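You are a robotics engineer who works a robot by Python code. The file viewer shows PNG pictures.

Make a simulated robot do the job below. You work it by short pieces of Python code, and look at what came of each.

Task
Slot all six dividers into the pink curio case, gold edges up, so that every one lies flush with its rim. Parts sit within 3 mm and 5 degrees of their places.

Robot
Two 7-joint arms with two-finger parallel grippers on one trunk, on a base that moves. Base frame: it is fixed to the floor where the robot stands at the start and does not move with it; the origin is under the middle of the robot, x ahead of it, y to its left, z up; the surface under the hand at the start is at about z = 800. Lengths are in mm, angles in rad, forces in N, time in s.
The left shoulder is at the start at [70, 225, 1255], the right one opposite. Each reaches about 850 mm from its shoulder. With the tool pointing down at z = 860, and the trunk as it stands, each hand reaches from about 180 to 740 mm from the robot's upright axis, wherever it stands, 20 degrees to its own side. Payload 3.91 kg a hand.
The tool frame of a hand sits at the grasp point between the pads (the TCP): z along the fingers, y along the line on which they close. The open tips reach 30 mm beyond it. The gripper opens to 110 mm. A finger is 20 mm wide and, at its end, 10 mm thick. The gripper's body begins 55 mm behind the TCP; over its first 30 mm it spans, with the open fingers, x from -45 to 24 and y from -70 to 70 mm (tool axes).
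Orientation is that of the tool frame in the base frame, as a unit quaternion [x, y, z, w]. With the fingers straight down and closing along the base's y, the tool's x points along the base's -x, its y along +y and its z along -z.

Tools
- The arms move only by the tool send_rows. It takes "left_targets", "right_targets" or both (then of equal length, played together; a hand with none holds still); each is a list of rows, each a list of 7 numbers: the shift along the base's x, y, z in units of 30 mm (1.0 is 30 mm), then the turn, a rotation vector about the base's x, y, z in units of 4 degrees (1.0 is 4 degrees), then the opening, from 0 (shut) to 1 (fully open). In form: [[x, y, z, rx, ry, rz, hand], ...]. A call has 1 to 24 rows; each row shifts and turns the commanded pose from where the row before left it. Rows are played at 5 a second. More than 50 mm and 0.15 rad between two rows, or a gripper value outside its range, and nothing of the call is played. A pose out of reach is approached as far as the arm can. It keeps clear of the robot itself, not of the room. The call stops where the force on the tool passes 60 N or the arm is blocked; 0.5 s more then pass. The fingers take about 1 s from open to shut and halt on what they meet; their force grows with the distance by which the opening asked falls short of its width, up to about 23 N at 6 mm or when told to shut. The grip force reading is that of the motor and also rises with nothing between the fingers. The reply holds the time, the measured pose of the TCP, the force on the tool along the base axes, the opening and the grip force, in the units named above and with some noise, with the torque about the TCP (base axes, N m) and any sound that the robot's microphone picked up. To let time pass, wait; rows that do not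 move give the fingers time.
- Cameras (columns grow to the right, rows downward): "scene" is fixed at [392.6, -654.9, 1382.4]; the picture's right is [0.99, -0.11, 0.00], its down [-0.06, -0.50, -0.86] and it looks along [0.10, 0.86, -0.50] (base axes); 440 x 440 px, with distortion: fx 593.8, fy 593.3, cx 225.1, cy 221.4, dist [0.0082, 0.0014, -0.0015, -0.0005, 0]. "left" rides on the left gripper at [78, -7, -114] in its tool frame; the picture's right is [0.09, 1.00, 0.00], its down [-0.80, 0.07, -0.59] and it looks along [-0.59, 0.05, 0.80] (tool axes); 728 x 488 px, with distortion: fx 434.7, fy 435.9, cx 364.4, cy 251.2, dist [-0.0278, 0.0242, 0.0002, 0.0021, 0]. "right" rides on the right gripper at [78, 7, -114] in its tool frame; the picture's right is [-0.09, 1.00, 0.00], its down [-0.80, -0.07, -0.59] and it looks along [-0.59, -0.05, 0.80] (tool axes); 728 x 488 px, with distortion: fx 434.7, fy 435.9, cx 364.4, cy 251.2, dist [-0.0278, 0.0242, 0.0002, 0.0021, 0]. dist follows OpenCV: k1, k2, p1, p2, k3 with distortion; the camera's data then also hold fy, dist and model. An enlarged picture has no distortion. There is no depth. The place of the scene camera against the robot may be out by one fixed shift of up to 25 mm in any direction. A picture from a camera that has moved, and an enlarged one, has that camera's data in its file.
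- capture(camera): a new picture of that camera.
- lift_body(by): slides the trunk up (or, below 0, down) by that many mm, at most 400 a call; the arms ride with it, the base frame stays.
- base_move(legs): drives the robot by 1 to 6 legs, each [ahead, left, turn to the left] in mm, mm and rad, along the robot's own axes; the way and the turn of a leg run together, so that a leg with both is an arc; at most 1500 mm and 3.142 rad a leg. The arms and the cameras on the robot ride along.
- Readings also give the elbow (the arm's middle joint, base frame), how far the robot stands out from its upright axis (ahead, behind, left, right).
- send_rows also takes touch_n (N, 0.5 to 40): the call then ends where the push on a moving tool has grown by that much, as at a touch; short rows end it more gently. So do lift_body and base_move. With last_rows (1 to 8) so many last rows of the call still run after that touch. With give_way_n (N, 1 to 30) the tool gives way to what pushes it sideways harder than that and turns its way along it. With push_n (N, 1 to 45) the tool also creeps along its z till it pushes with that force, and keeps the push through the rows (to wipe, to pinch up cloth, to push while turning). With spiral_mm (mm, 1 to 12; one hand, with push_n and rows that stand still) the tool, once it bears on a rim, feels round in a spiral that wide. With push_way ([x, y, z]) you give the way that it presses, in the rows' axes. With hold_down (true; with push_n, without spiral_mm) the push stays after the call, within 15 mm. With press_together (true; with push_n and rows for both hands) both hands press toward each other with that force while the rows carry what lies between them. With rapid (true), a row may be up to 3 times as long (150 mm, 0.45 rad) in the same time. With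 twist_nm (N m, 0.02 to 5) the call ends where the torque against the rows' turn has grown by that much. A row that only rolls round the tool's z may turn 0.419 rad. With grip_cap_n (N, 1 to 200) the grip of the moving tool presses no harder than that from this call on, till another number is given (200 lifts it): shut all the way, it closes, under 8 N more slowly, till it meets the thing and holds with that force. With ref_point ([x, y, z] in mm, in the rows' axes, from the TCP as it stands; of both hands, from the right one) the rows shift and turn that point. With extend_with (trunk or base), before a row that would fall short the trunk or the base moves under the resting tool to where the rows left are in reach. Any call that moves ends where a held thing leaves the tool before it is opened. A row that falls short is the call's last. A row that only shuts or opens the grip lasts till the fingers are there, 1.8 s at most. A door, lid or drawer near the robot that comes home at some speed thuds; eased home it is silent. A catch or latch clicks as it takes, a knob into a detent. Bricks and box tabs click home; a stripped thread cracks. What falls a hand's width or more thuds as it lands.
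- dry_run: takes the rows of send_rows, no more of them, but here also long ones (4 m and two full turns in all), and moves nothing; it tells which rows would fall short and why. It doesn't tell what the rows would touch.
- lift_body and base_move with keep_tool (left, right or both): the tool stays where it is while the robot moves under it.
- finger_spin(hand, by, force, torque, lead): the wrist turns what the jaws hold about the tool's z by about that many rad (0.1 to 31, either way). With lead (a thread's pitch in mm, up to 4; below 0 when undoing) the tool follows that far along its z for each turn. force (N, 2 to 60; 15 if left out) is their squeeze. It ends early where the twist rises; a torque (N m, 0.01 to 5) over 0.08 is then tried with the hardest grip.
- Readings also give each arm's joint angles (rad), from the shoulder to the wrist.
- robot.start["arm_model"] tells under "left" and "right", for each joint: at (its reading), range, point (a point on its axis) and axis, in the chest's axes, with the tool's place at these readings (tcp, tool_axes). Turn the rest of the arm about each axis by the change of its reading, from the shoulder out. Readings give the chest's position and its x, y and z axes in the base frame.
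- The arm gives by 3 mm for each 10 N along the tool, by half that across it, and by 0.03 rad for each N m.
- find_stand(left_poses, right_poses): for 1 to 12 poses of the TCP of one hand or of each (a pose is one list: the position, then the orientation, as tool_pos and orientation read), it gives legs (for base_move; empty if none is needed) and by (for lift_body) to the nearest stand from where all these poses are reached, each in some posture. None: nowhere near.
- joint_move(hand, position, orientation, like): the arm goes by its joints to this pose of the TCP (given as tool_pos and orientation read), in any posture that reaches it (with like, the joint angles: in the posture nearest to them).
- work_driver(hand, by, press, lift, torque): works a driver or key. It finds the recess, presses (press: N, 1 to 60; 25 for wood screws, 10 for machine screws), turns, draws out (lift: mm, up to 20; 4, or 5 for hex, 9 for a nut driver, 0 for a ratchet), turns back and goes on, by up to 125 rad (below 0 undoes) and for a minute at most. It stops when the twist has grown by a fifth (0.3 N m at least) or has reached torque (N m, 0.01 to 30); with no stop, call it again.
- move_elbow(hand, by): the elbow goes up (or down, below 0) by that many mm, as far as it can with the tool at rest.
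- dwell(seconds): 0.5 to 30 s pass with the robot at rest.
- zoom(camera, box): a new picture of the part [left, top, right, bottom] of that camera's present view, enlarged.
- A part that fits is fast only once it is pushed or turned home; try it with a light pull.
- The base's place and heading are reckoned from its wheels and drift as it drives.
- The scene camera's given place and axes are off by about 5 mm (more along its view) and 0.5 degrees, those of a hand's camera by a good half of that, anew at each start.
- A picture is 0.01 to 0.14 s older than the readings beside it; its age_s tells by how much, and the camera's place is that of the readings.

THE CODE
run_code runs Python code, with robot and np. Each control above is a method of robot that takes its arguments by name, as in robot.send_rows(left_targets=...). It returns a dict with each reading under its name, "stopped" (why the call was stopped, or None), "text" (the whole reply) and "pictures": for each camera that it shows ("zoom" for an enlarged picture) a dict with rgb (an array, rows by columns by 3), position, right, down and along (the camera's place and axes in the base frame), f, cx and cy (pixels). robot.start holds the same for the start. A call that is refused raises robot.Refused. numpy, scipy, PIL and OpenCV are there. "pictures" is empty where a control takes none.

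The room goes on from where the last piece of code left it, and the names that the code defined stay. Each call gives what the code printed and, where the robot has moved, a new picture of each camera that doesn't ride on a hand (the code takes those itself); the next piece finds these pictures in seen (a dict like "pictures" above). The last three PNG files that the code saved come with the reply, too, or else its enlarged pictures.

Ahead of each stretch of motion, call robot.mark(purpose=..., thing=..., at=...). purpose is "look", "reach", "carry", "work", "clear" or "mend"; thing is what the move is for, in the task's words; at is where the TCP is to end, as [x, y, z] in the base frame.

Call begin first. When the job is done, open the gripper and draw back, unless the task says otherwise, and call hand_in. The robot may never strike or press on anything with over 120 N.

Request:
begin()

```text
The code runs in /workdir/runs/start0.
time_s: 0.0
left_tool_pos: [527.4, 230.6, 1105.6]
left_orientation: [0.0, 1.0, 0.0, 0.0]
left_wrist_force: [-0.9, -0.1, -0.6]
left_moment: [0.02, 0.06, -0.02]
left_opening: 110.0
left_grasp_force: 0.0
left_joint angles: [2.154, 0.66, -2.061, 1.573, -1.463, 0.447, 2.396]
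left_elbow: [283.3, 394.1, 1383.6]
right_tool_pos: [287.8, -106.7, 1101.9]
right_orientation: [0.0, 1.0, 0.001, 0.0]
right_wrist_force: [0.2, 0.5, -0.4]
right_moment: [0.03, 0.0, -0.02]
right_opening: 110.0
right_grasp_force: 0.0
right_joint angles: [-0.522, 2.557, 1.068, 2.492, -0.962, 0.616, -2.833]
right_elbow: [207.9, -377.2, 1475.5]
trunk travel left (down, up): [-750.0, 190.0]
robot x, y, heading: [-3.5, -0.7, -0.003]
stands out: [579.0, 265.0, 475.0, 450.0]
chest position: [5.5, -0.1, 1254.4]
chest axes: [[1.0, 0.0, -0.0037], [0.0, 1.0, -0.0004], [0.0037, 0.0004, 1.0]]
at 0 s; pictures: scene
```

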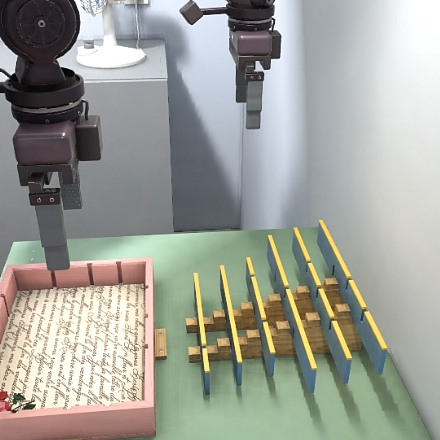

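```python
from PIL import Image
import cv2, json
print(robot.start.keys())
print(robot.start['arm_model'])
for c in ['left','right']:
    r=robot.capture(camera=c)
    p=r['pictures'][c]
    Image.fromarray(p['rgb']).save(f'{c}0.png')
    print({k:v for k,v in p.items() if k!='rgb'})
r=robot.zoom(camera='scene',box=[0,200,440,440])
p=r['pictures']['zoom']; print({k:v for k,v in p.items() if k!='rgb'}, p['rgb'].shape)
Image.fromarray(p['rgb']).save('z0.png')
```

```text
dict_keys(['stopped', 'text', 'time_s', 'left_tool_pos', 'left_orientation', 'left_wrist_force', 'left_moment', 'left_opening', 'left_grasp_force', 'left_joint angles', 'left_elbow', 'right_tool_pos', 'right_orientation', 'right_wrist_force', 'right_moment', 'right_opening', 'right_grasp_force', 'right_joint angles', 'right_elbow', 'trunk travel left (down, up)', 'robot x, y, heading', 'stands out', 'chest position', 'chest axes', 'pictures', 'arm_model'])
{'left': {'at': [2.15374, 0.65973, -2.06071, 1.57184, -1.46189, 0.44733, 2.39546], 'range': [[-1.15192, 2.96706], [-0.40143, 2.56563], [-2.56563, 2.56563], [0.03491, 2.51327], [-1.46608, 1.46608], [-2.00713, 2.00713], [-3.00197, 3.00197]], 'point': [[65.4, 154.5, 0.5], [65.4, 224.5, 0.5], [124.6, 279.7, 39.9], [277.0, 394.4, 129.9], [492.6, 207.8, 112.1], [516.9, 229.8, 44.6], [517.3, 229.8, -10.4]], 'axis': [[0.0, -1.0, -0.0004], [-0.5535, -0.0003, 0.8329], [-0.6581, -0.6127, -0.4376], [0.2481, 0.3722, -0.8944], [-0.6589, -0.612, -0.4375], [-0.679, 0.7342, -0.0044], [-0.0069, -0.0004, 1.0]], 'slides': [False, False, False, False, False, False, False], 'tcp': [518.2, 229.9, -145.4], 'tool_axes': [[-1.0, -0.0003, -0.0069], [-0.0003, 1.0, 0.0004], [0.0069, 0.0004, -1.0]]}, 'right': {'at': [-0.52133, 2.55638, 1.06797, 2.49233, -0.96115, 0.61593, -2.83267],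 'range': [[-1.15192, 2.96706], [-0.40143, 2.56563], [-2.56563, 2.56563], [0.03491, 2.51327], [-1.46608, 1.46608], [-2.00713, 2.00713], [-3.00197, 3.00197]], 'point': [[65.4, -155.5, 0.4], [65.4, -225.5, 0.4], [102.5, -275.2, 65.5], [202.3, -376.7, 221.2], [237.5, -120.4, 100.0], [279.2, -107.2, 39.0], [279.6, -107.2, -16.0]], 'axis': [[0.0, -1.0, -0.0004], [-0.869, -0.0002, 0.4948], [0.4125, -0.5527, 0.7242], [-0.6298, 0.4014, 0.6651], [0.7737, 0.2476, 0.5832], [-0.3037, 0.9528, -0.0016], [0.0068, 0.0004, -1.0]], 'slides': [False, False, False, False, False, False, False], 'tcp': [280.5, -107.1, -151.0], 'tool_axes': [[-1.0, 0.0002, -0.0068], [0.0002, 1.0, 0.0005], [0.0068, 0.0004, -1.0]]}}
{'position': array([ 446.9,  223.4, 1218.2]), 'right': array([-8.880e-02,  9.961e-01, -7.000e-04]), 'down': array([0.8016, 0.0718, 0.5935]), 'along': array([ 0.5912,  0.0521, -0.8049]), 'f': 434.7, 'cx': 364.4, 'cy': 251.2, 'fy': 435.9, 'dist': array([-0.0278,  0.0242,  0.0002,  0.0021,  0.    ]), 'model': 'radial', 'age_s': 0.044}
{'position': array([ 212. ,  -98.2, 1214. ]), 'right': array([ 0.0898,  0.996 , -0.0013]), 'down': array([ 0.801 , -0.0716,  0.5944]), 'along': array([ 0.5918, -0.0544, -0.8042]), 'f': 434.7, 'cx': 364.4, 'cy': 251.2, 'fy': 435.9, 'dist': array([-0.0278,  0.0242,  0.0002,  0.0021,  0.    ]), 'model': 'radial', 'age_s': 0.031}
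{'position': array([ 392.6, -654.9, 1382.4]), 'right': array([ 0.9936, -0.1126,  0.    ]), 'down': array([-0.0566, -0.4991, -0.8647]), 'along': array([ 0.0974,  0.8592, -0.5023]), 'f': 594.3, 'cx': 224.8, 'cy': 215.0, 'age_s': 0.018} (440, 440, 3)
at 0 s; pictures: left0.png, right0.png, z0.png
```

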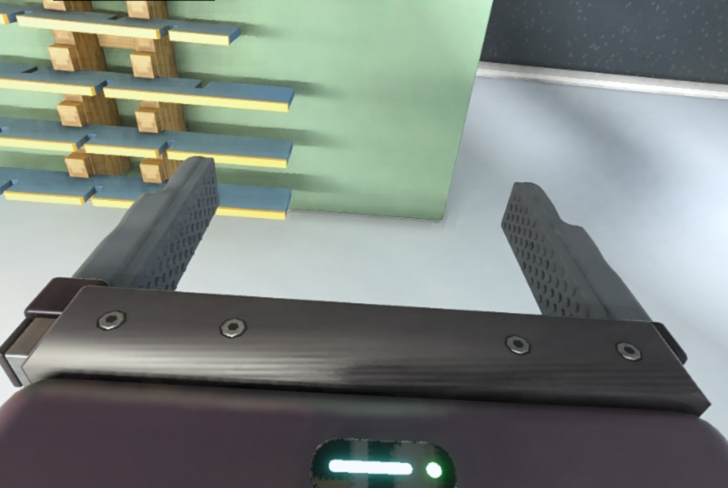

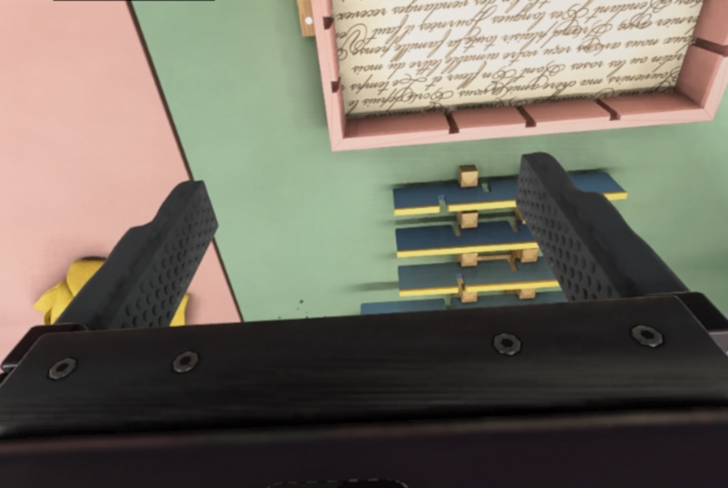

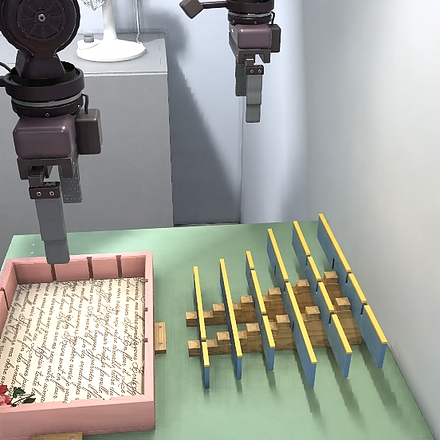

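```python
def zoom(cam,box,name,up=2):
    r=robot.zoom(camera=cam,box=box)
    p=r['pictures']['zoom']
    im=Image.fromarray(p['rgb'])
    if up!=1: im=im.resize((im.width*up,im.height*up),Image.LANCZOS)
    im.save(name)
    return p
Z={}
Z['a']=zoom('scene',[180,210,400,430],'za.png')
Z['b']=zoom('scene',[0,240,200,440],'zb.png')
Z['c']=zoom('scene',[180,260,310,390],'zc.png')
for k,p in Z.items(): print({k:v for k,v in p.items() if k!='rgb'}, p['rgb'].shape)
```

```text
{'position': array([ 392.6, -654.9, 1382.4]), 'right': array([ 0.9936, -0.1126,  0.    ]), 'down': array([-0.0566, -0.4991, -0.8647]), 'along': array([ 0.0974,  0.8592, -0.5023]), 'f': 1186.0, 'cx': 90.3, 'cy': 22.7, 'age_s': 0.018} (440, 440, 3)
{'position': array([ 392.6, -654.9, 1382.4]), 'right': array([ 0.9936, -0.1126,  0.    ]), 'down': array([-0.0566, -0.4991, -0.8647]), 'along': array([ 0.0974,  0.8592, -0.5023]), 'f': 1304.7, 'cx': 493.8, 'cy': -41.1, 'age_s': 0.018} (440, 440, 3)
{'position': array([ 392.6, -654.9, 1382.4]), 'right': array([ 0.9936, -0.1126,  0.    ]), 'down': array([-0.0566, -0.4991, -0.8647]), 'along': array([ 0.0974,  0.8592, -0.5023]), 'f': 2006.4, 'cx': 152.6, 'cy': -130.5, 'age_s': 0.018} (440, 440, 3)
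at 0 s; pictures: za.png, zb.png, zc.png
```

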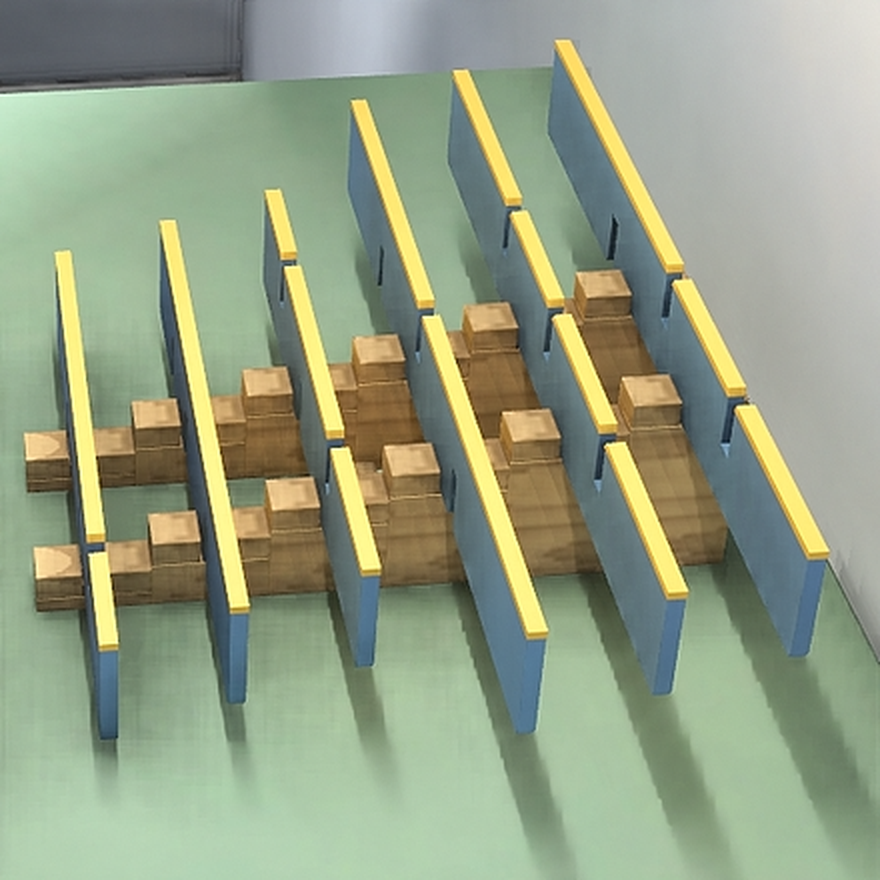

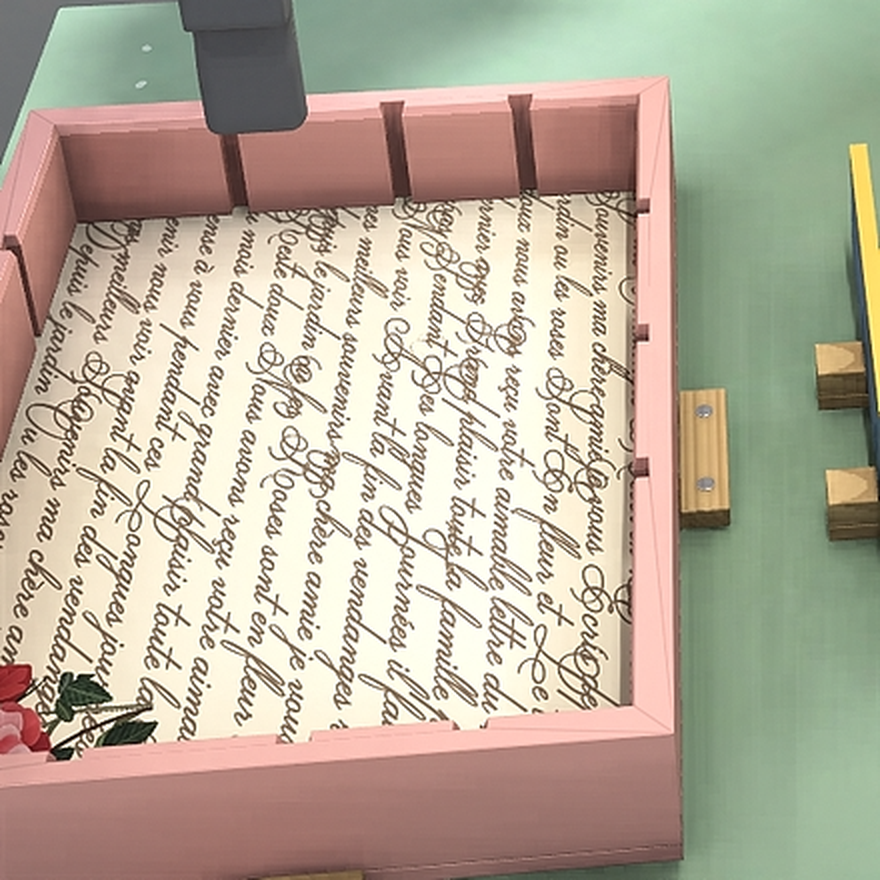

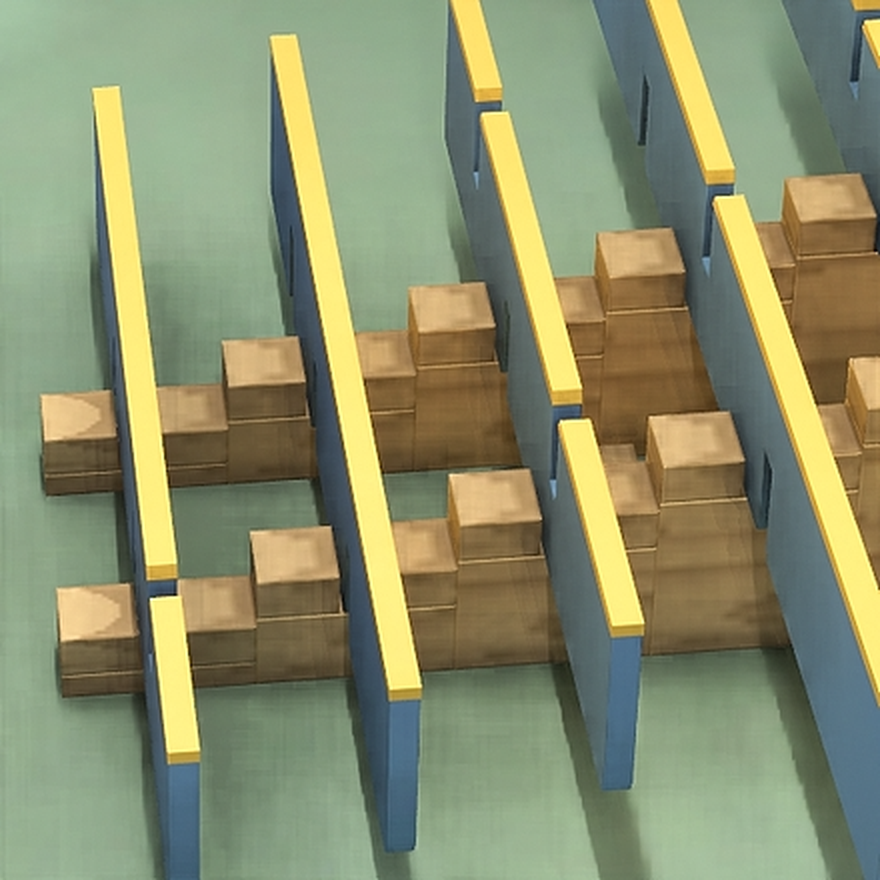

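```python
Z['r1']=zoom('right',[300,0,728,287],'zr1.png')
Z['r2']=zoom('right',[350,140,640,334],'zr2.png')
Z['l1']=zoom('left',[0,0,330,221],'zl1.png')
for k in ['r1','r2','l1']:
    p=Z[k]; print({k:v for k,v in p.items() if k!='rgb'}, p['rgb'].shape)
```

```text
{'position': array([ 212. ,  -98.2, 1214. ]), 'right': array([ 0.0898,  0.996 , -0.0013]), 'down': array([ 0.801 , -0.0716,  0.5944]), 'along': array([ 0.5918, -0.0544, -0.8042]), 'f': 731.8, 'cx': 112.1, 'cy': 425.0, 'age_s': 0.031} (485, 728, 3)
{'position': array([ 212. ,  -98.2, 1214. ]), 'right': array([ 0.0898,  0.996 , -0.0013]), 'down': array([ 0.801 , -0.0716,  0.5944]), 'along': array([ 0.5918, -0.0544, -0.8042]), 'f': 1085.1, 'cx': 36.7, 'cy': 278.2, 'age_s': 0.031} (485, 728, 3)
{'position': array([ 446.9,  223.4, 1218.2]), 'right': array([-8.880e-02,  9.961e-01, -7.000e-04]), 'down': array([0.8016, 0.0718, 0.5935]), 'along': array([ 0.5912,  0.0521, -0.8049]), 'f': 945.4, 'cx': 802.9, 'cy': 550.1, 'age_s': 0.044} (485, 728, 3)
at 0 s; pictures: zr1.png, zr2.png, zl1.png
```

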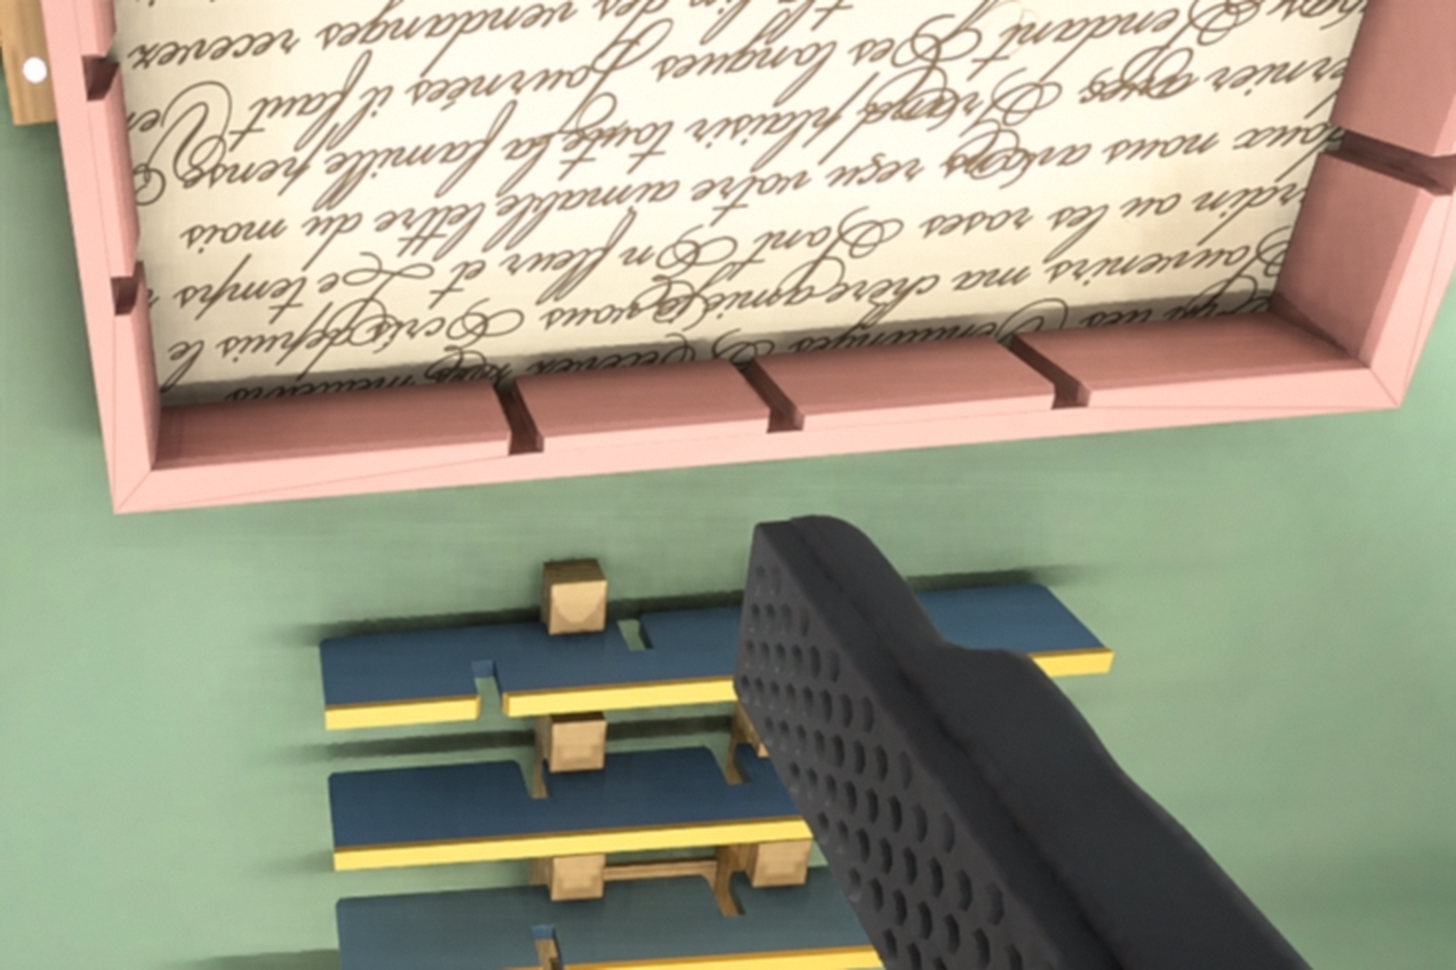

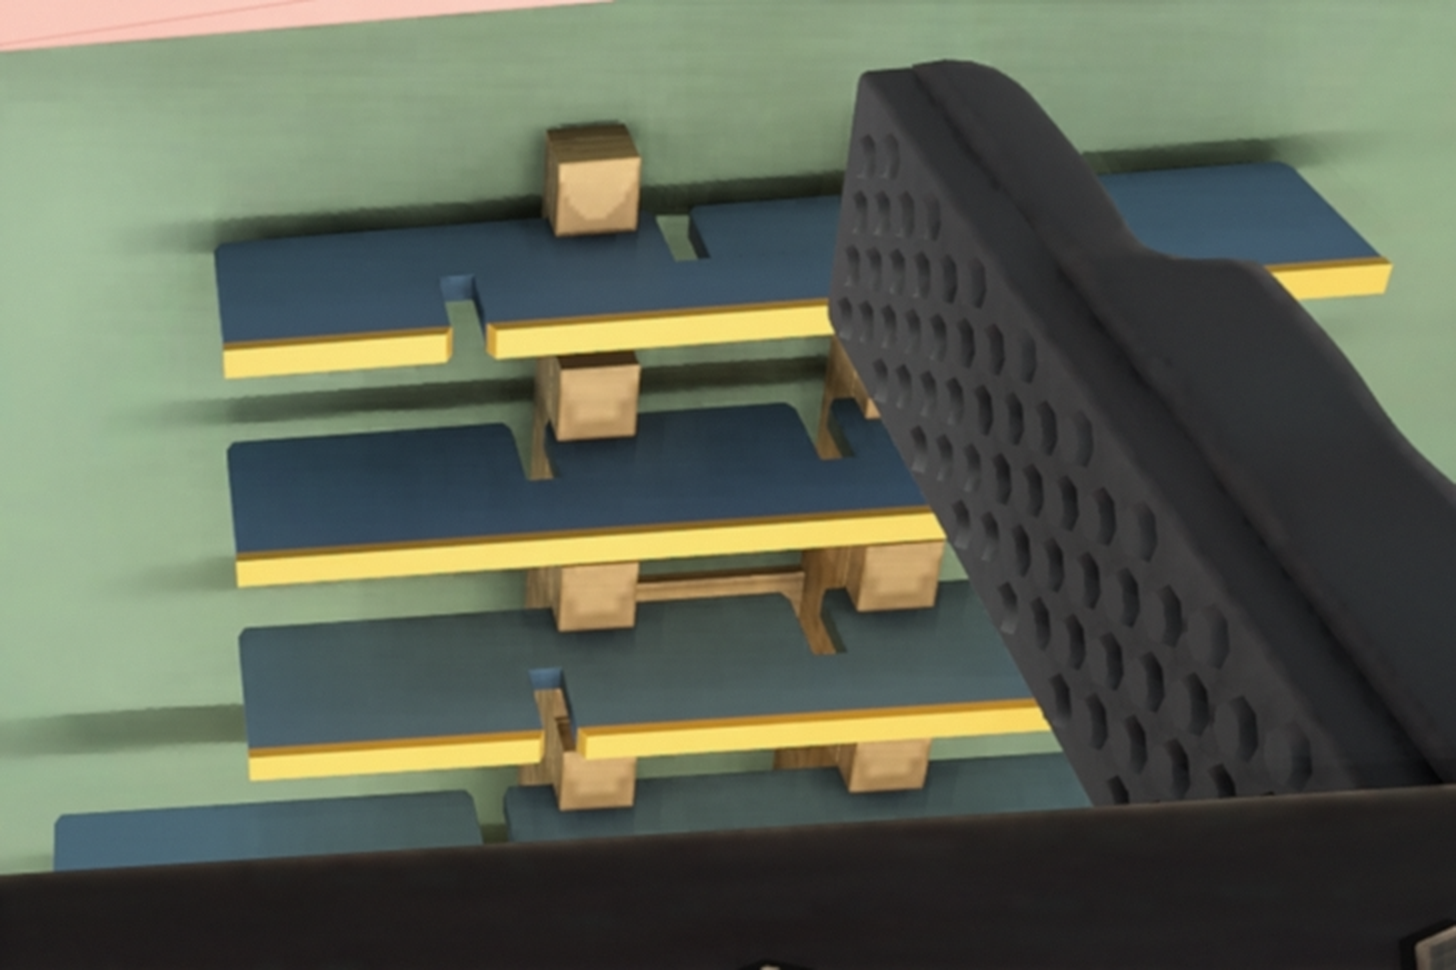

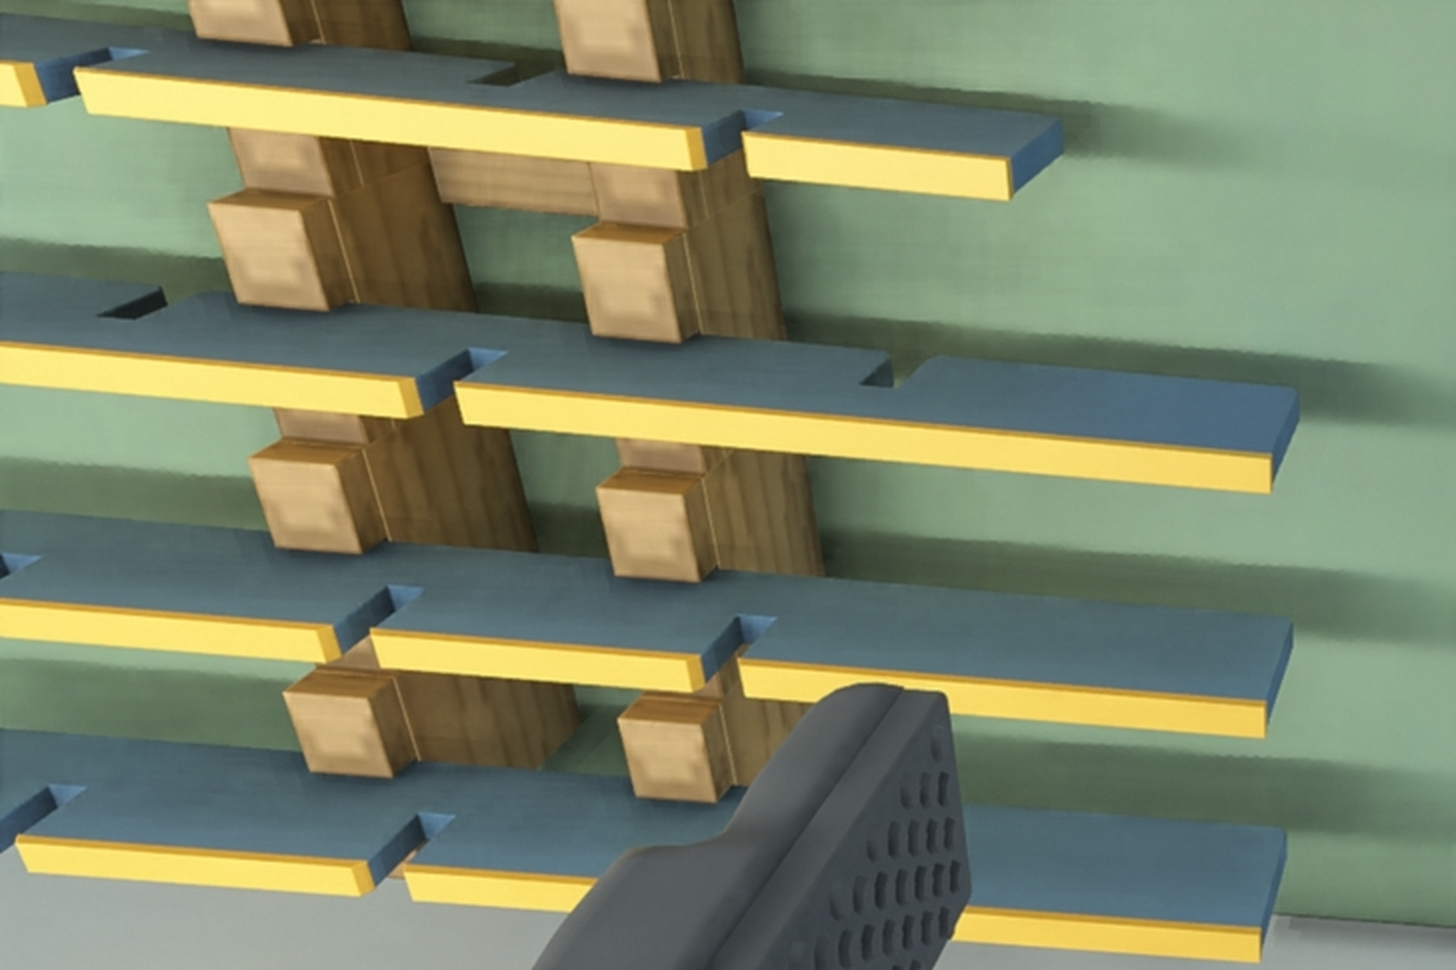

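```python
from scipy.spatial.transform import Rotation as Rot
from scipy.optimize import least_squares
def ray(p,u,v,up=2):
    u=(u+0.5)/up-0.5; v=(v+0.5)/up-0.5
    if 'dist' in p and p['dist'] is not None:
        K=np.array([[p['f'],0,p['cx']],[0,p.get('fy',p['f']),p['cy']],[0,0,1]])
        x,y=cv2.undistortPoints(np.array([[[u,v]]],float),K,np.array(p['dist']))[0,0]
    else:
        x=(u-p['cx'])/p['f']; y=(v-p['cy'])/p.get('fy',p['f'])
    d=np.array(p['right'])*x+np.array(p['down'])*y+np.array(p['along'])
    return np.array(p['position'],float), d/np.linalg.norm(d)
def onz(p,u,v,z,up=2):
    o,d=ray(p,u,v,up); return o+d*(z-o[2])/d[2]
def tri(rays):
    A=np.zeros((3,3));b=np.zeros(3)
    for o,d in rays:
        M=np.eye(3)-np.outer(d,d);A+=M;b+=M@o
    X=np.linalg.solve(A,b)
    return X,[round(float(np.linalg.norm(np.cross(X-o,d))),1) for o,d in rays]
np.set_printoptions(precision=1,suppress=True,linewidth=160)
obs={
'D1+':[('a',64,252),('r2',1388,277)],
'D1n+':[('a',95,532),('r2',493,344)],
'D1n-':[('a',99,553),('r2',448,348)],
'D1-':[('a',108,646),('r2',225,363)],
'D2-':[('a',239,607),('r2',237,571)],
'D3-':[('a',370,570),('r2',250,764)],
'D3n2-':[('a',342,448),('r2',539,750),('l1',33,85)],
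'D3n2+':[('a',334,431),('r2',585,746),('l1',78,89)],
'D3n1-':[('a',293,266),('l1',695,149)],
'D3n1+':[('a',289,251),('l1',746,151)],
'D3+':[('a',273,191),('l1',1009,178)],
'D4+':[('a',359,100),('l1',1270,474)],
'D4n+':[('a',425,300),('l1',459,405)],
'D4n-':[('a',431,317),('l1',408,399)],
'D5+':[('a',461,70),('l1',1266,721)],
'D5n1+':[('a',513,198),('l1',743,680)],
'D5n1-':[('a',519,212),('l1',694,674)],
'D5n2+':[('a',556,300),('l1',374,648)],
'D5n2-':[('a',563,314),('l1',328,644)],
'D6+':[('a',563,41),('l1',1260,945)],
'D6n1+':[('a',675,265),('l1',408,884)],
'D6n1-':[('a',682,280),('l1',361,879)],
'D6n2+':[('a',738,388),('l1',19,853)],
'Cpp_o':[('b',668,76),('r1',1400,407)],
'Cpp_i':[('b',638,94),('r1',1367,367)],
'Cpm_o':[('b',674,734),('r1',117,513)],
'Cpm_i':[('b',632,707),('r1',152,469)],
}
for k,v in obs.items():
    X,e=tri([ray(Z[c],u,w) for c,u,w in v]); print(k,X,e)
```

```text
D1+ [438.9 136.6 833.1] [7.4, 7.4]
D1n+ [437.3 -38.  837.1] [6.1, 6.1]
D1n- [438.1 -46.8 835.7] [6.3, 6.3]
D1- [437.3 -91.5 836.2] [6.2, 6.2]
D2- [479.4 -91.9 849.7] [6.5, 6.5]
D3- [521.4 -92.1 862.1] [7.0, 7.0]
D3n2- [521.3 -32.5 864. ] [7.2, 7.7, 1.1]
D3n2+ [520.4 -23.8 865.1] [7.8, 8.0, 1.5]
D3n1- [519.9  72.2 858.3] [2.2, 2.2]
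D3n1+ [519.5  81.2 859. ] [1.9, 1.9]
D3+ [520.  125.4 857.3] [2.1, 2.1]
D4+ [563.1 171.6 869.2] [2.6, 2.6]
D4n+ [562.   28.  871.9] [3.2, 3.2]
D4n- [562.2  18.7 871. ] [3.1, 3.1]
D5+ [606.  171.9 881.3] [3.2, 3.2]
D5n1+ [605.1  74.1 882.9] [3.7, 3.7]
D5n1- [605.   65.  882.6] [3.5, 3.5]
D5n2+ [604.5   7.3 883.9] [3.5, 3.5]
D5n2- [604.7  -1.1 883.9] [3.3, 3.3]
D6+ [648.5 171.6 893.3] [3.8, 3.8]
D6n1+ [647.1   7.8 896.1] [4.2, 4.2]
D6n1- [646.9  -1.1 896. ] [4.1, 4.1]
D6n2+ [646.4 -63.8 897.3] [3.8, 3.8]
Cpp_o [369.4 194.  830.3] [7.2, 7.2]
Cpp_i [357.9 181.8 830.5] [6.8, 6.8]
Cpm_o [ 368.3 -144.5  835.7] [4.7, 4.7]
Cpm_i [ 356.9 -133.5  835.5] [4.6, 4.6]
at 0 s; pictures: none, as the robot has not moved
```

```python
camof={'a':0,'b':0,'c':0,'r1':1,'r2':1,'l1':2}
def bundle(obs):
    names=list(obs)
    X0=np.array([tri([ray(Z[c],u,w) for c,u,w in obs[k]])[0] for k in names])
    R={k:[(camof[c],)+ray(Z[c],u,w) for c,u,w in obs[k]] for k in names}
    def f(x):
        C=x[:18].reshape(3,6); X=x[18:].reshape(-1,3); res=[]
        for i,k in enumerate(names):
            for ci,o,d in R[k]:
                dd=Rot.from_rotvec(C[ci,3:]).apply(d)
                res+=list(np.cross(X[i]-o-C[ci,:3],dd)/0.4)
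        res+=list(C[0,:3]/12)+list(C[0,3:]/0.006)
        for j in (1,2): res+=list(C[j,:3]/1.8)+list(C[j,3:]/0.003)
        P=dict(zip(names,X))
        for a,b in [('D1+','D1-'),('D3+','D3-'),('Cpp_o','Cpm_o'),('Cpp_i','Cpm_i'),('D6+','D6n2+'),('D4+','D4n-')]:
            res.append((P[a][2]-P[b][2])/0.4)
        return np.array(res)
    s=least_squares(f,np.r_[np.zeros(18),X0.ravel()],x_scale=np.r_[np.tile([1,1,1,.002,.002,.002],3),np.ones(X0.size)])
    return s.x[:18].reshape(3,6),dict(zip(names,s.x[18:].reshape(-1,3))),s
C,P,s=bundle(obs)
print(C[:,:3],np.degrees(C[:,3:]).round(2).tolist(),s.cost)
for k,v in P.items(): print(k,v)
def corr(p,c):
    q=dict(p); R=Rot.from_rotvec(c[3:])
    q['position']=np.array(p['position'])+c[:3]
    for k in ['right','down','along']: q[k]=R.apply(p[k])
    return q
ZC={k:corr(Z[k],C[camof[k]]) for k in Z}
```

```text
[[ 2.6  5.4 12.3]
 [ 0.3 -0.2 -2.1]
 [-0.4  0.1  1.8]] [[0.1, -0.02, 0.1], [-0.07, 0.1, 0.02], [0.0, -0.02, -0.07]] 10.388364668083629
D1+ [435.1 130.7 848.5]
D1n+ [434.  -38.  850.4]
D1n- [434.8 -46.5 848.9]
D1- [434.3 -89.7 848.6]
D2- [476.2 -90.  861. ]
D3- [518.1 -89.9 872.4]
D3n2- [519.4 -29.5 872.1]
D3n2+ [518.4 -21.  873.2]
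D3n1- [519.   77.3 872.6]
D3n1+ [518.6  86.  873.4]
D3+ [518.9 128.9 872.5]
D4+ [560.9 173.6 884.6]
D4n+ [560.7  33.9 885. ]
D4n- [560.9  24.7 884.3]
D5+ [603.  173.7 896.5]
D5n1+ [602.8  78.7 896.5]
D5n1- [602.8  69.8 896. ]
D5n2+ [602.7  13.3 896.4]
D5n2- [602.9   5.  896.2]
D6+ [644.8 173.3 908.1]
D6n1+ [644.8  13.4 908.3]
D6n1- [644.7   4.6 908. ]
D6n2+ [644.7 -57.1 908.3]
Cpp_o [366.4 183.2 849. ]
Cpp_i [355.2 171.  849.5]
Cpm_o [ 366.1 -141.6  849. ]
Cpm_i [ 354.8 -131.   849.4]
at 0 s; pictures: none, as the robot has not moved
```

```python
def onx(p,u,v,x,up=2):
    o,d=ray(p,u,v,up); return o+d*(x-o[0])/d[0]
zr=849.2
print('scene case')
for n,u,v in [('mp_o',31,110),('mp_i',57,126),('gy+1 back l',378,103),('gy+1 back r',405,101),('gy+1 in l',385,114),('gy+1 in r',402,113),('gy+2 back l',508,95),('gy+2 back r',533,94),('gy+2 in l',513,104),('gy+2 in r',530,103),
  ('gx+1 a',650,198),('gx+1 b',650,211),('gx+2 a',650,323),('gx+2 b',650,338),('gx+3 a',650,457),('gx+3 b',650,475),
  ('gx-1 a',20,235),('gx-1 b',16,250),('gy-1 l',455,728),('gy-1 r',488,726),('gy-2 l',277,741),('gy-2 r',311,739),('gy-3 r',50,760)]:
    print(n,onz(ZC['b'],u,v,zr))
print('right case')
for n,u,v in [('gx+3',509,456),('',543,451),('gx+2',767,433),('',804,429),('gx+1',1052,409),('',1088,406),('gy-1',111,279),('',115,316),('gy-2',83,56),('',88,101),('gy+',1440,194)]:
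    print(n,onz(ZC['r1'],u,v,zr))
print('tops')
for n,u,v,z in [('D2+',168,221,861),('D4-',537,629,885),('D5n3+',607,425,896.5),('D5n3-',615,444,896.5),('D5-',677,593,896.5),('D6n2-',747,406,908.2),('D6-',819,551,908.2)]:
    print(n,onz(ZC['a'],u,v,z))
print('lower notches')
for n,c,u,v,x in [('D1 b','r2',675,262,431.5),('','r2',708,260,431.5),('D1 bot','r2',216,246,431.5),('D1 top','r2',223,348,431.5),('D1 tn','r2',441,277,431.5),('D2 b1','r2',527,480,473.2),('','r2',554,479,473.2),('D2 b2','r2',818,459,473.2),('','r2',852,457,473.2),
   ('D3 b','r2',811,654,515.5),('','r2',846,653,515.5),('D3 b','l1',468,84,515.5),('','l1',512,86,515.5),('D4 b1','l1',98,317,557.7),('','l1',143,319,557.7),('D4 b2','l1',859,384,557.7),('','l1',896,387,557.7),
   ('D6 b','a',614,214,641.6),('','a',617,222,641.6),('D4 b','a',380,245,557.7),('','a',383,253,557.7),('D4 bot','l1',1298,390,557.7),('D4 top','l1',1271,454,557.7)]:
    print(n,onx(ZC[c],u,v,x))
print('thick',onz(ZC['l1'],1271,457,884.6),onz(ZC['l1'],1270,492,884.6),onz(ZC['r2'],223,350,848.6),onz(ZC['r2'],226,378,848.6))
Z['d']=zoom('scene',[0,250,110,360],'zd.png')
Z['e']=zoom('scene',[0,330,110,440],'ze.png')
Z['f']=zoom('scene',[180,270,260,350],'zf.png')
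```

```text
scene case
mp_o [131.7 185.9 849.2]
mp_i [143.3 174.1 849.2]
gy+1 back l [259.  176.4 849.2]
gy+1 back r [268.9 176.6 849.2]
gy+1 in l [262.3 168.7 849.2]
gy+1 in r [268.4 168.7 849.2]
gy+2 back l [306.8 176.4 849.2]
gy+2 back r [316.1 176.  849.2]
gy+2 in l [309.  170.1 849.2]
gy+2 in r [315.2 170.1 849.2]
gx+1 a [359.6 105.3 849.2]
gx+1 b [359.6  97.5 849.2]
gx+2 a [359.7  35.5 849.2]
gx+2 b [359.7  27.7 849.2]
gx+3 a [359.7 -29.8 849.2]
gx+3 b [359.7 -38.  849.2]
gx-1 a [143.6 107.7 849.2]
gx-1 b [144.   99.1 849.2]
gy-1 l [ 307.1 -133.   849.2]
gy-1 r [ 316.  -133.3  849.2]
gy-2 l [ 259.6 -132.3  849.2]
gy-2 r [ 268.7 -132.6  849.2]
gy-3 r [ 200.  -132.3  849.2]
right case
gx+3 [359.5 -39.3 849.2]
 [358.9 -30.7 849.2]
gx+2 [359.2  25.8 849.2]
 [358.9  35.  849.2]
gx+1 [359.2  96.3 849.2]
 [359.2 105.1 849.2]
gy-1 [ 306.9 -135.2  849.2]
 [ 315.6 -135.4  849.2]
gy-2 [ 259.4 -134.9  849.2]
 [ 268.4 -135.1  849.2]
gy+ [315.4 173.1 849.2]
tops
D2+ [476.9 129.4 861. ]
D4- [ 560.5 -134.3  885. ]
D5n3+ [602.2 -56.4 896.5]
D5n3- [602.2 -66.2 896.5]
D5- [ 602.2 -135.7  896.5]
D6n2- [645.1 -66.  908.2]
D6- [ 644.8 -135.   908.2]
lower notches
D1 b [431.5   1.3 828.1]
 [431.5   7.8 828.3]
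D1 bot [431.5 -89.2 806.6]
D1 top [431.5 -90.  848. ]
D1 tn [431.5 -45.  826.9]
D2 b1 [473.2 -28.7 840.5]
 [473.2 -23.2 840.9]
D2 b2 [473.2  30.7 840.5]
 [473.2  37.5 840.7]
D3 b [515.5  30.8 852.1]
 [515.5  38.  852.5]
D3 b [515.5  33.8 856.6]
 [515.5  40.3 854.8]
D4 b1 [557.7 -37.5 865.3]
 [557.7 -30.4 864.1]
D4 b2 [557.7  96.2 864.9]
 [557.7 102.8 864.8]
D6 b [641.6  75.7 888.2]
 [641.6  71.2 887.5]
D4 b [557.7 103.3 861.3]
 [557.7  97.  861.8]
D4 bot [557.7 173.2 844.8]
D4 top [557.7 173.6 883.5]
thick [557.9 173.7 884.6] [564.1 173.4 884.6] [431.6 -90.  848.6] [438.  -89.7 848.6]
at 0 s; pictures: zd.png, ze.png, zf.png
```

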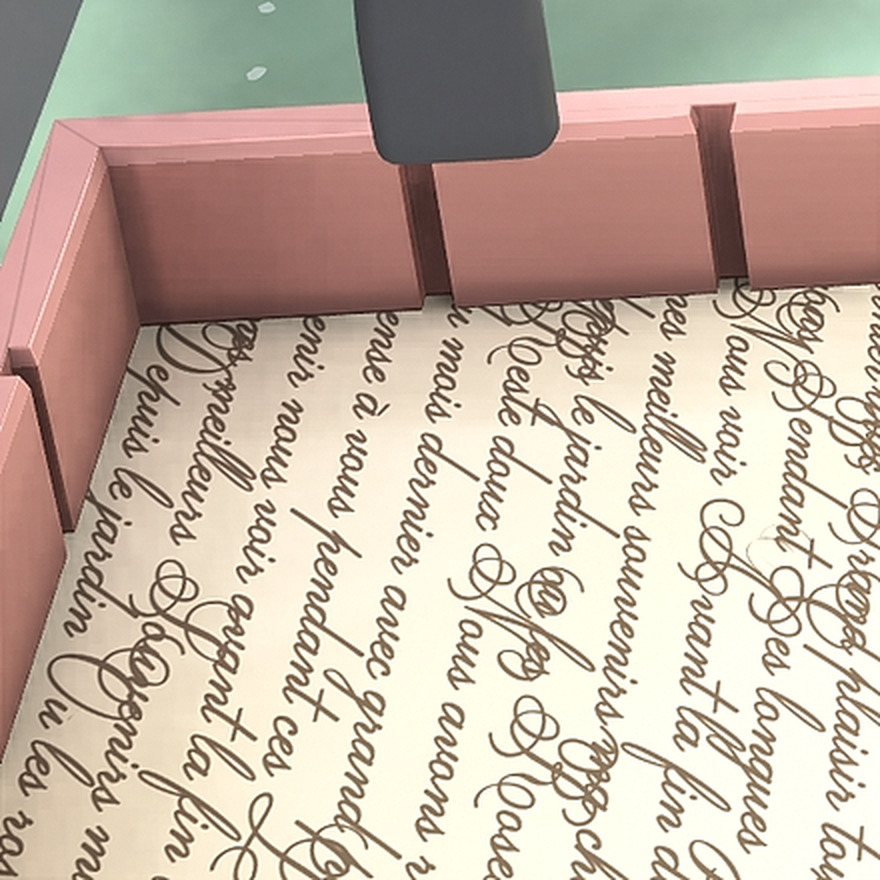

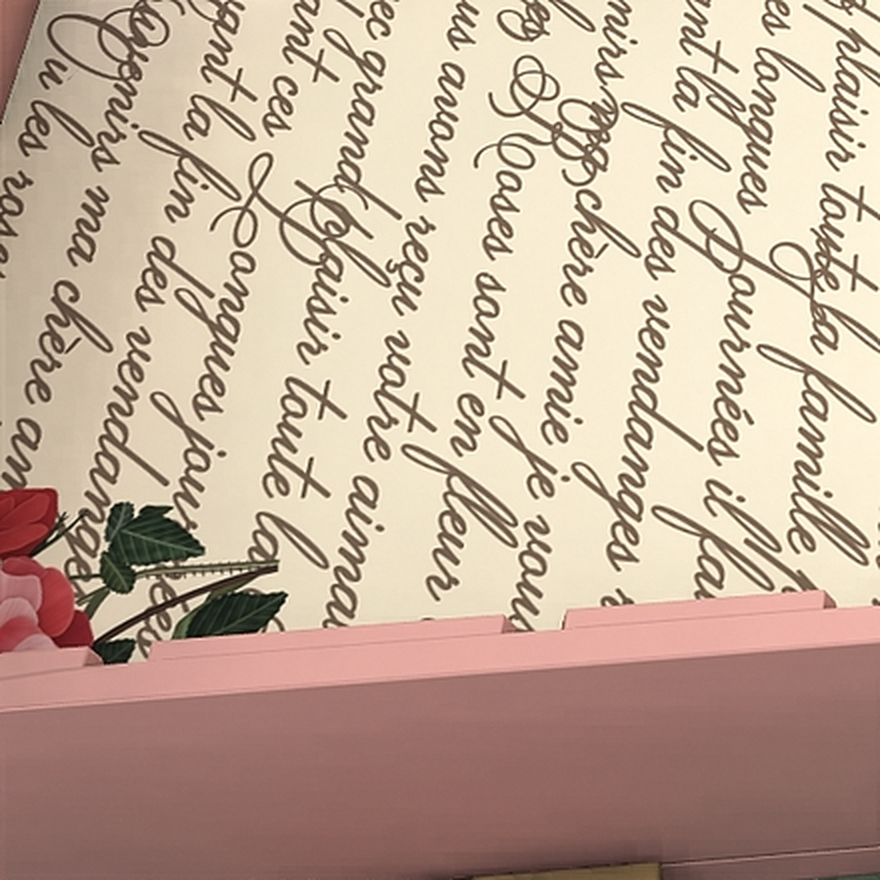

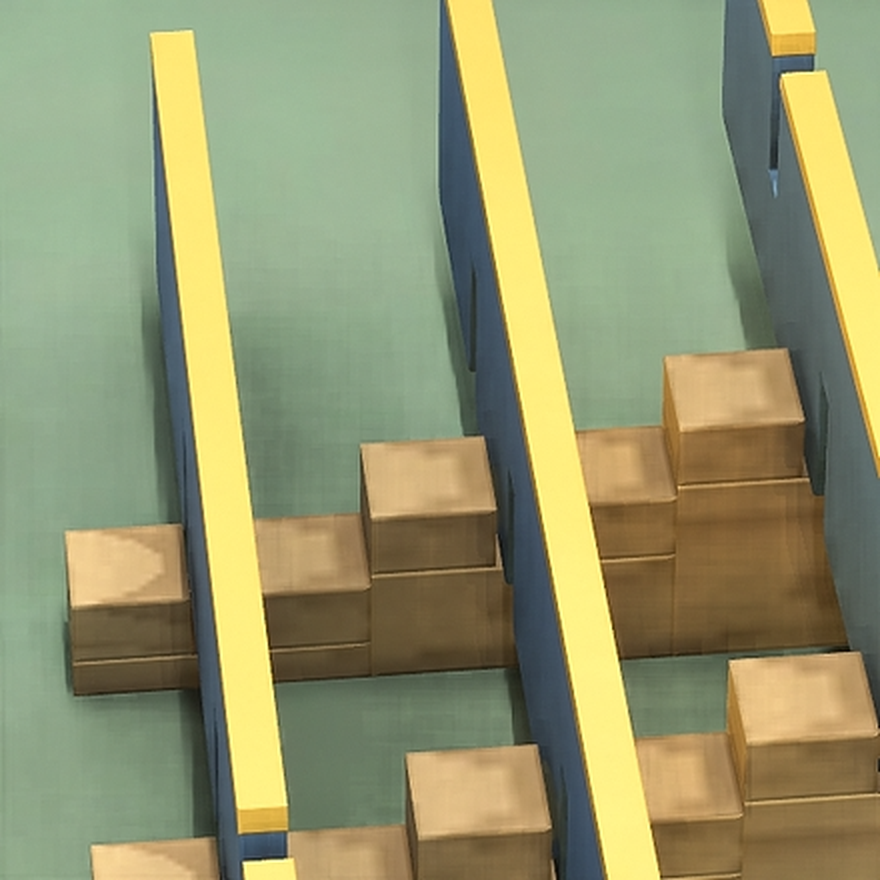

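```python
r=robot.capture(camera='right'); print(r['text']); print(r.keys())
pl=robot.capture(camera='left')['pictures']['left']
print('table corner',onz(pl,445,218,800,1),'floor/baseboard',onz(pl,485,62,0,1),onz(pl,720,82,0,1))
p0=np.array(robot.start['right_tool_pos'])
def dry(wps,p=p0,psi=0,hand='right'):
    rows=[]
    for w in wps:
        d=np.array(w[:3])-p; rows.append(list(d/30)+[0,0,(w[3]-psi)/4,0.25]); p=np.array(w[:3],float); psi=w[3]
    r=robot.dry_run(**{hand+'_targets':rows}); print(r['text']); return r
dry([[603,20,980,-90],[603,20,905,-90],[603,20,975,-90],[430,20,975,-180],[264,20,960,-270],[264,20,857,-270],[264,20,930,-270],[400,20,960,-180],[519,12,950,-90],[519,12,880,-90],[519,12,950,-90],[241,-35,930,-180],[241,-35,857,-180],[241,-35,930,-180]])
dry([[645,20,980,-90],[645,20,917,-90],[645,20,975,-90],[430,20,975,-180],[204,20,960,-270],[204,20,857,-270],[204,20,930,-270],[435,28,930,-270],[435,28,857,-270],[435,28,930,-270],[241,101,930,-180],[241,101,857,-180],[241,101,930,-180],[561,20,950,-90],[561,20,893,-90],[561,20,950,-90],[311,20,930,-90],[311,20,857,-90]])
```

```text
taken
dict_keys(['stopped', 'text', 'taken', 'pictures'])
table corner [699.5 337.2 800. ] floor/baseboard [695.2 564.5   0. ] [ 689.2 1210.3    0. ]
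right hand would fall short: row 1, 2, 3, 4, 5, 6, 7, 8, 9, 10, 11, 12, 13, 14 (row 1: joint 1, 2, 5 at its end (1 is at the shoulder); short by 296.0 mm and 1.274 rad; another posture of the arm reaches the last pose; with extend_with the robot looks for a place from which the rows are in reach)
right hand would fall short: row 1, 2, 3, 4, 5, 6, 7, 8, 9, 10, 11, 12, 13, 14, 15, 16, 17, 18 (row 1: joint 1, 2, 5 at its end (1 is at the shoulder); short by 326.0 mm and 1.274 rad; another posture of the arm reaches the last pose; with extend_with the robot looks for a place from which the rows are in reach)
at 0 s; pictures: scene
```

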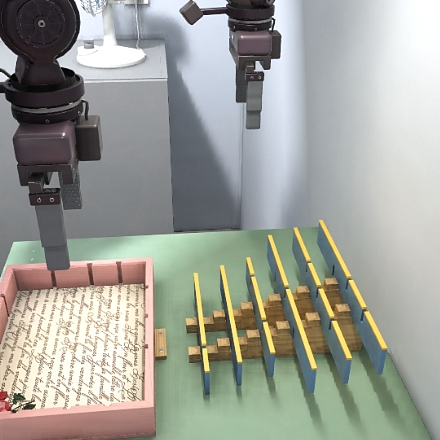

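```python
ps=robot.capture(camera='scene')['pictures']['scene']
psc=corr(ps,C[0])
for uv in [(390,348),(439,420),(321,227),(15,242),(0,270)]: print(uv,onz(psc,*uv,800,1))
def toolcam(hand):
    s=1 if hand=='left' else -1
    return dict(position=np.array([78,-7*s,-114.]),right=np.array([0.0888*s,0.996,0]),down=np.array([-0.8016,0.0718*s,-0.5935]),along=np.array([-0.5912,0.0521*s,0.8049]),f=434.7,fy=435.9,cx=364.4,cy=251.2,dist=[-0.0278,0.0242,0.0002,0.0021,0])
tl=toolcam('left')
for uv in [(85,286),(652,322),(20,372),(710,405)]: print('rail',uv,onz(tl,*uv,-55,1))
for uv in [(213,158),(216,205),(515,183),(502,226),(188,160),(540,186)]: print('tip',uv,onz(tl,*uv,30,1))
Z['g']=zoom('scene',[220,100,440,320],'zg.png')
Z['l2']=zoom('left',[380,0,728,233],'zl2.png',1)
pL=np.array(robot.start['left_tool_pos'])
dry([[603,20,980,-90],[603,20,905,-90],[603,20,975,-90],[430,20,975,-180],[264,20,960,-270],[264,20,857,-270],[264,20,930,-270],[400,20,960,-180],[519,12,950,-90],[519,12,880,-90],[519,12,950,-90],[241,-35,930,-180],[241,-35,857,-180],[241,-35,930,-180]],pL,0,'left')
```

```text
(390, 348) [707.6 -22.2 800. ]
(439, 420) [ 722.6 -157.8  800. ]
(321, 227) [694.3 329.3 800. ]
(15, 242) [107.3 338.4 800. ]
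(0, 270) [ 99.1 246.4 800. ]
rail (85, 286) [ 22.4 -53.  -55. ]
rail (652, 322) [ 22.8  53.4 -55. ]
rail (20, 372) [ -3.9 -74.2 -55. ]
rail (710, 405) [ -1.8  79.4 -55. ]
tip (213, 158) [  8.5 -55.3  30. ]
tip (216, 205) [-11.  -56.3  30. ]
tip (515, 183) [ 8.3 55.  30. ]
tip (502, 226) [-10.6  55.4  30. ]
tip (188, 160) [  7.  -64.3  30. ]
tip (540, 186) [ 7.9 64.6 30. ]
left hand would fall short: row 6, 12, 13, 14 (row 6: the arm would meet the robot's body; short by 7.0 mm and 0.0 rad; the last pose is in reach with the trunk moved by 100.0 mm; with extend_with the robot looks for a place from which the rows are in reach)
at 0 s; pictures: scene, zg.png, zl2.png
```

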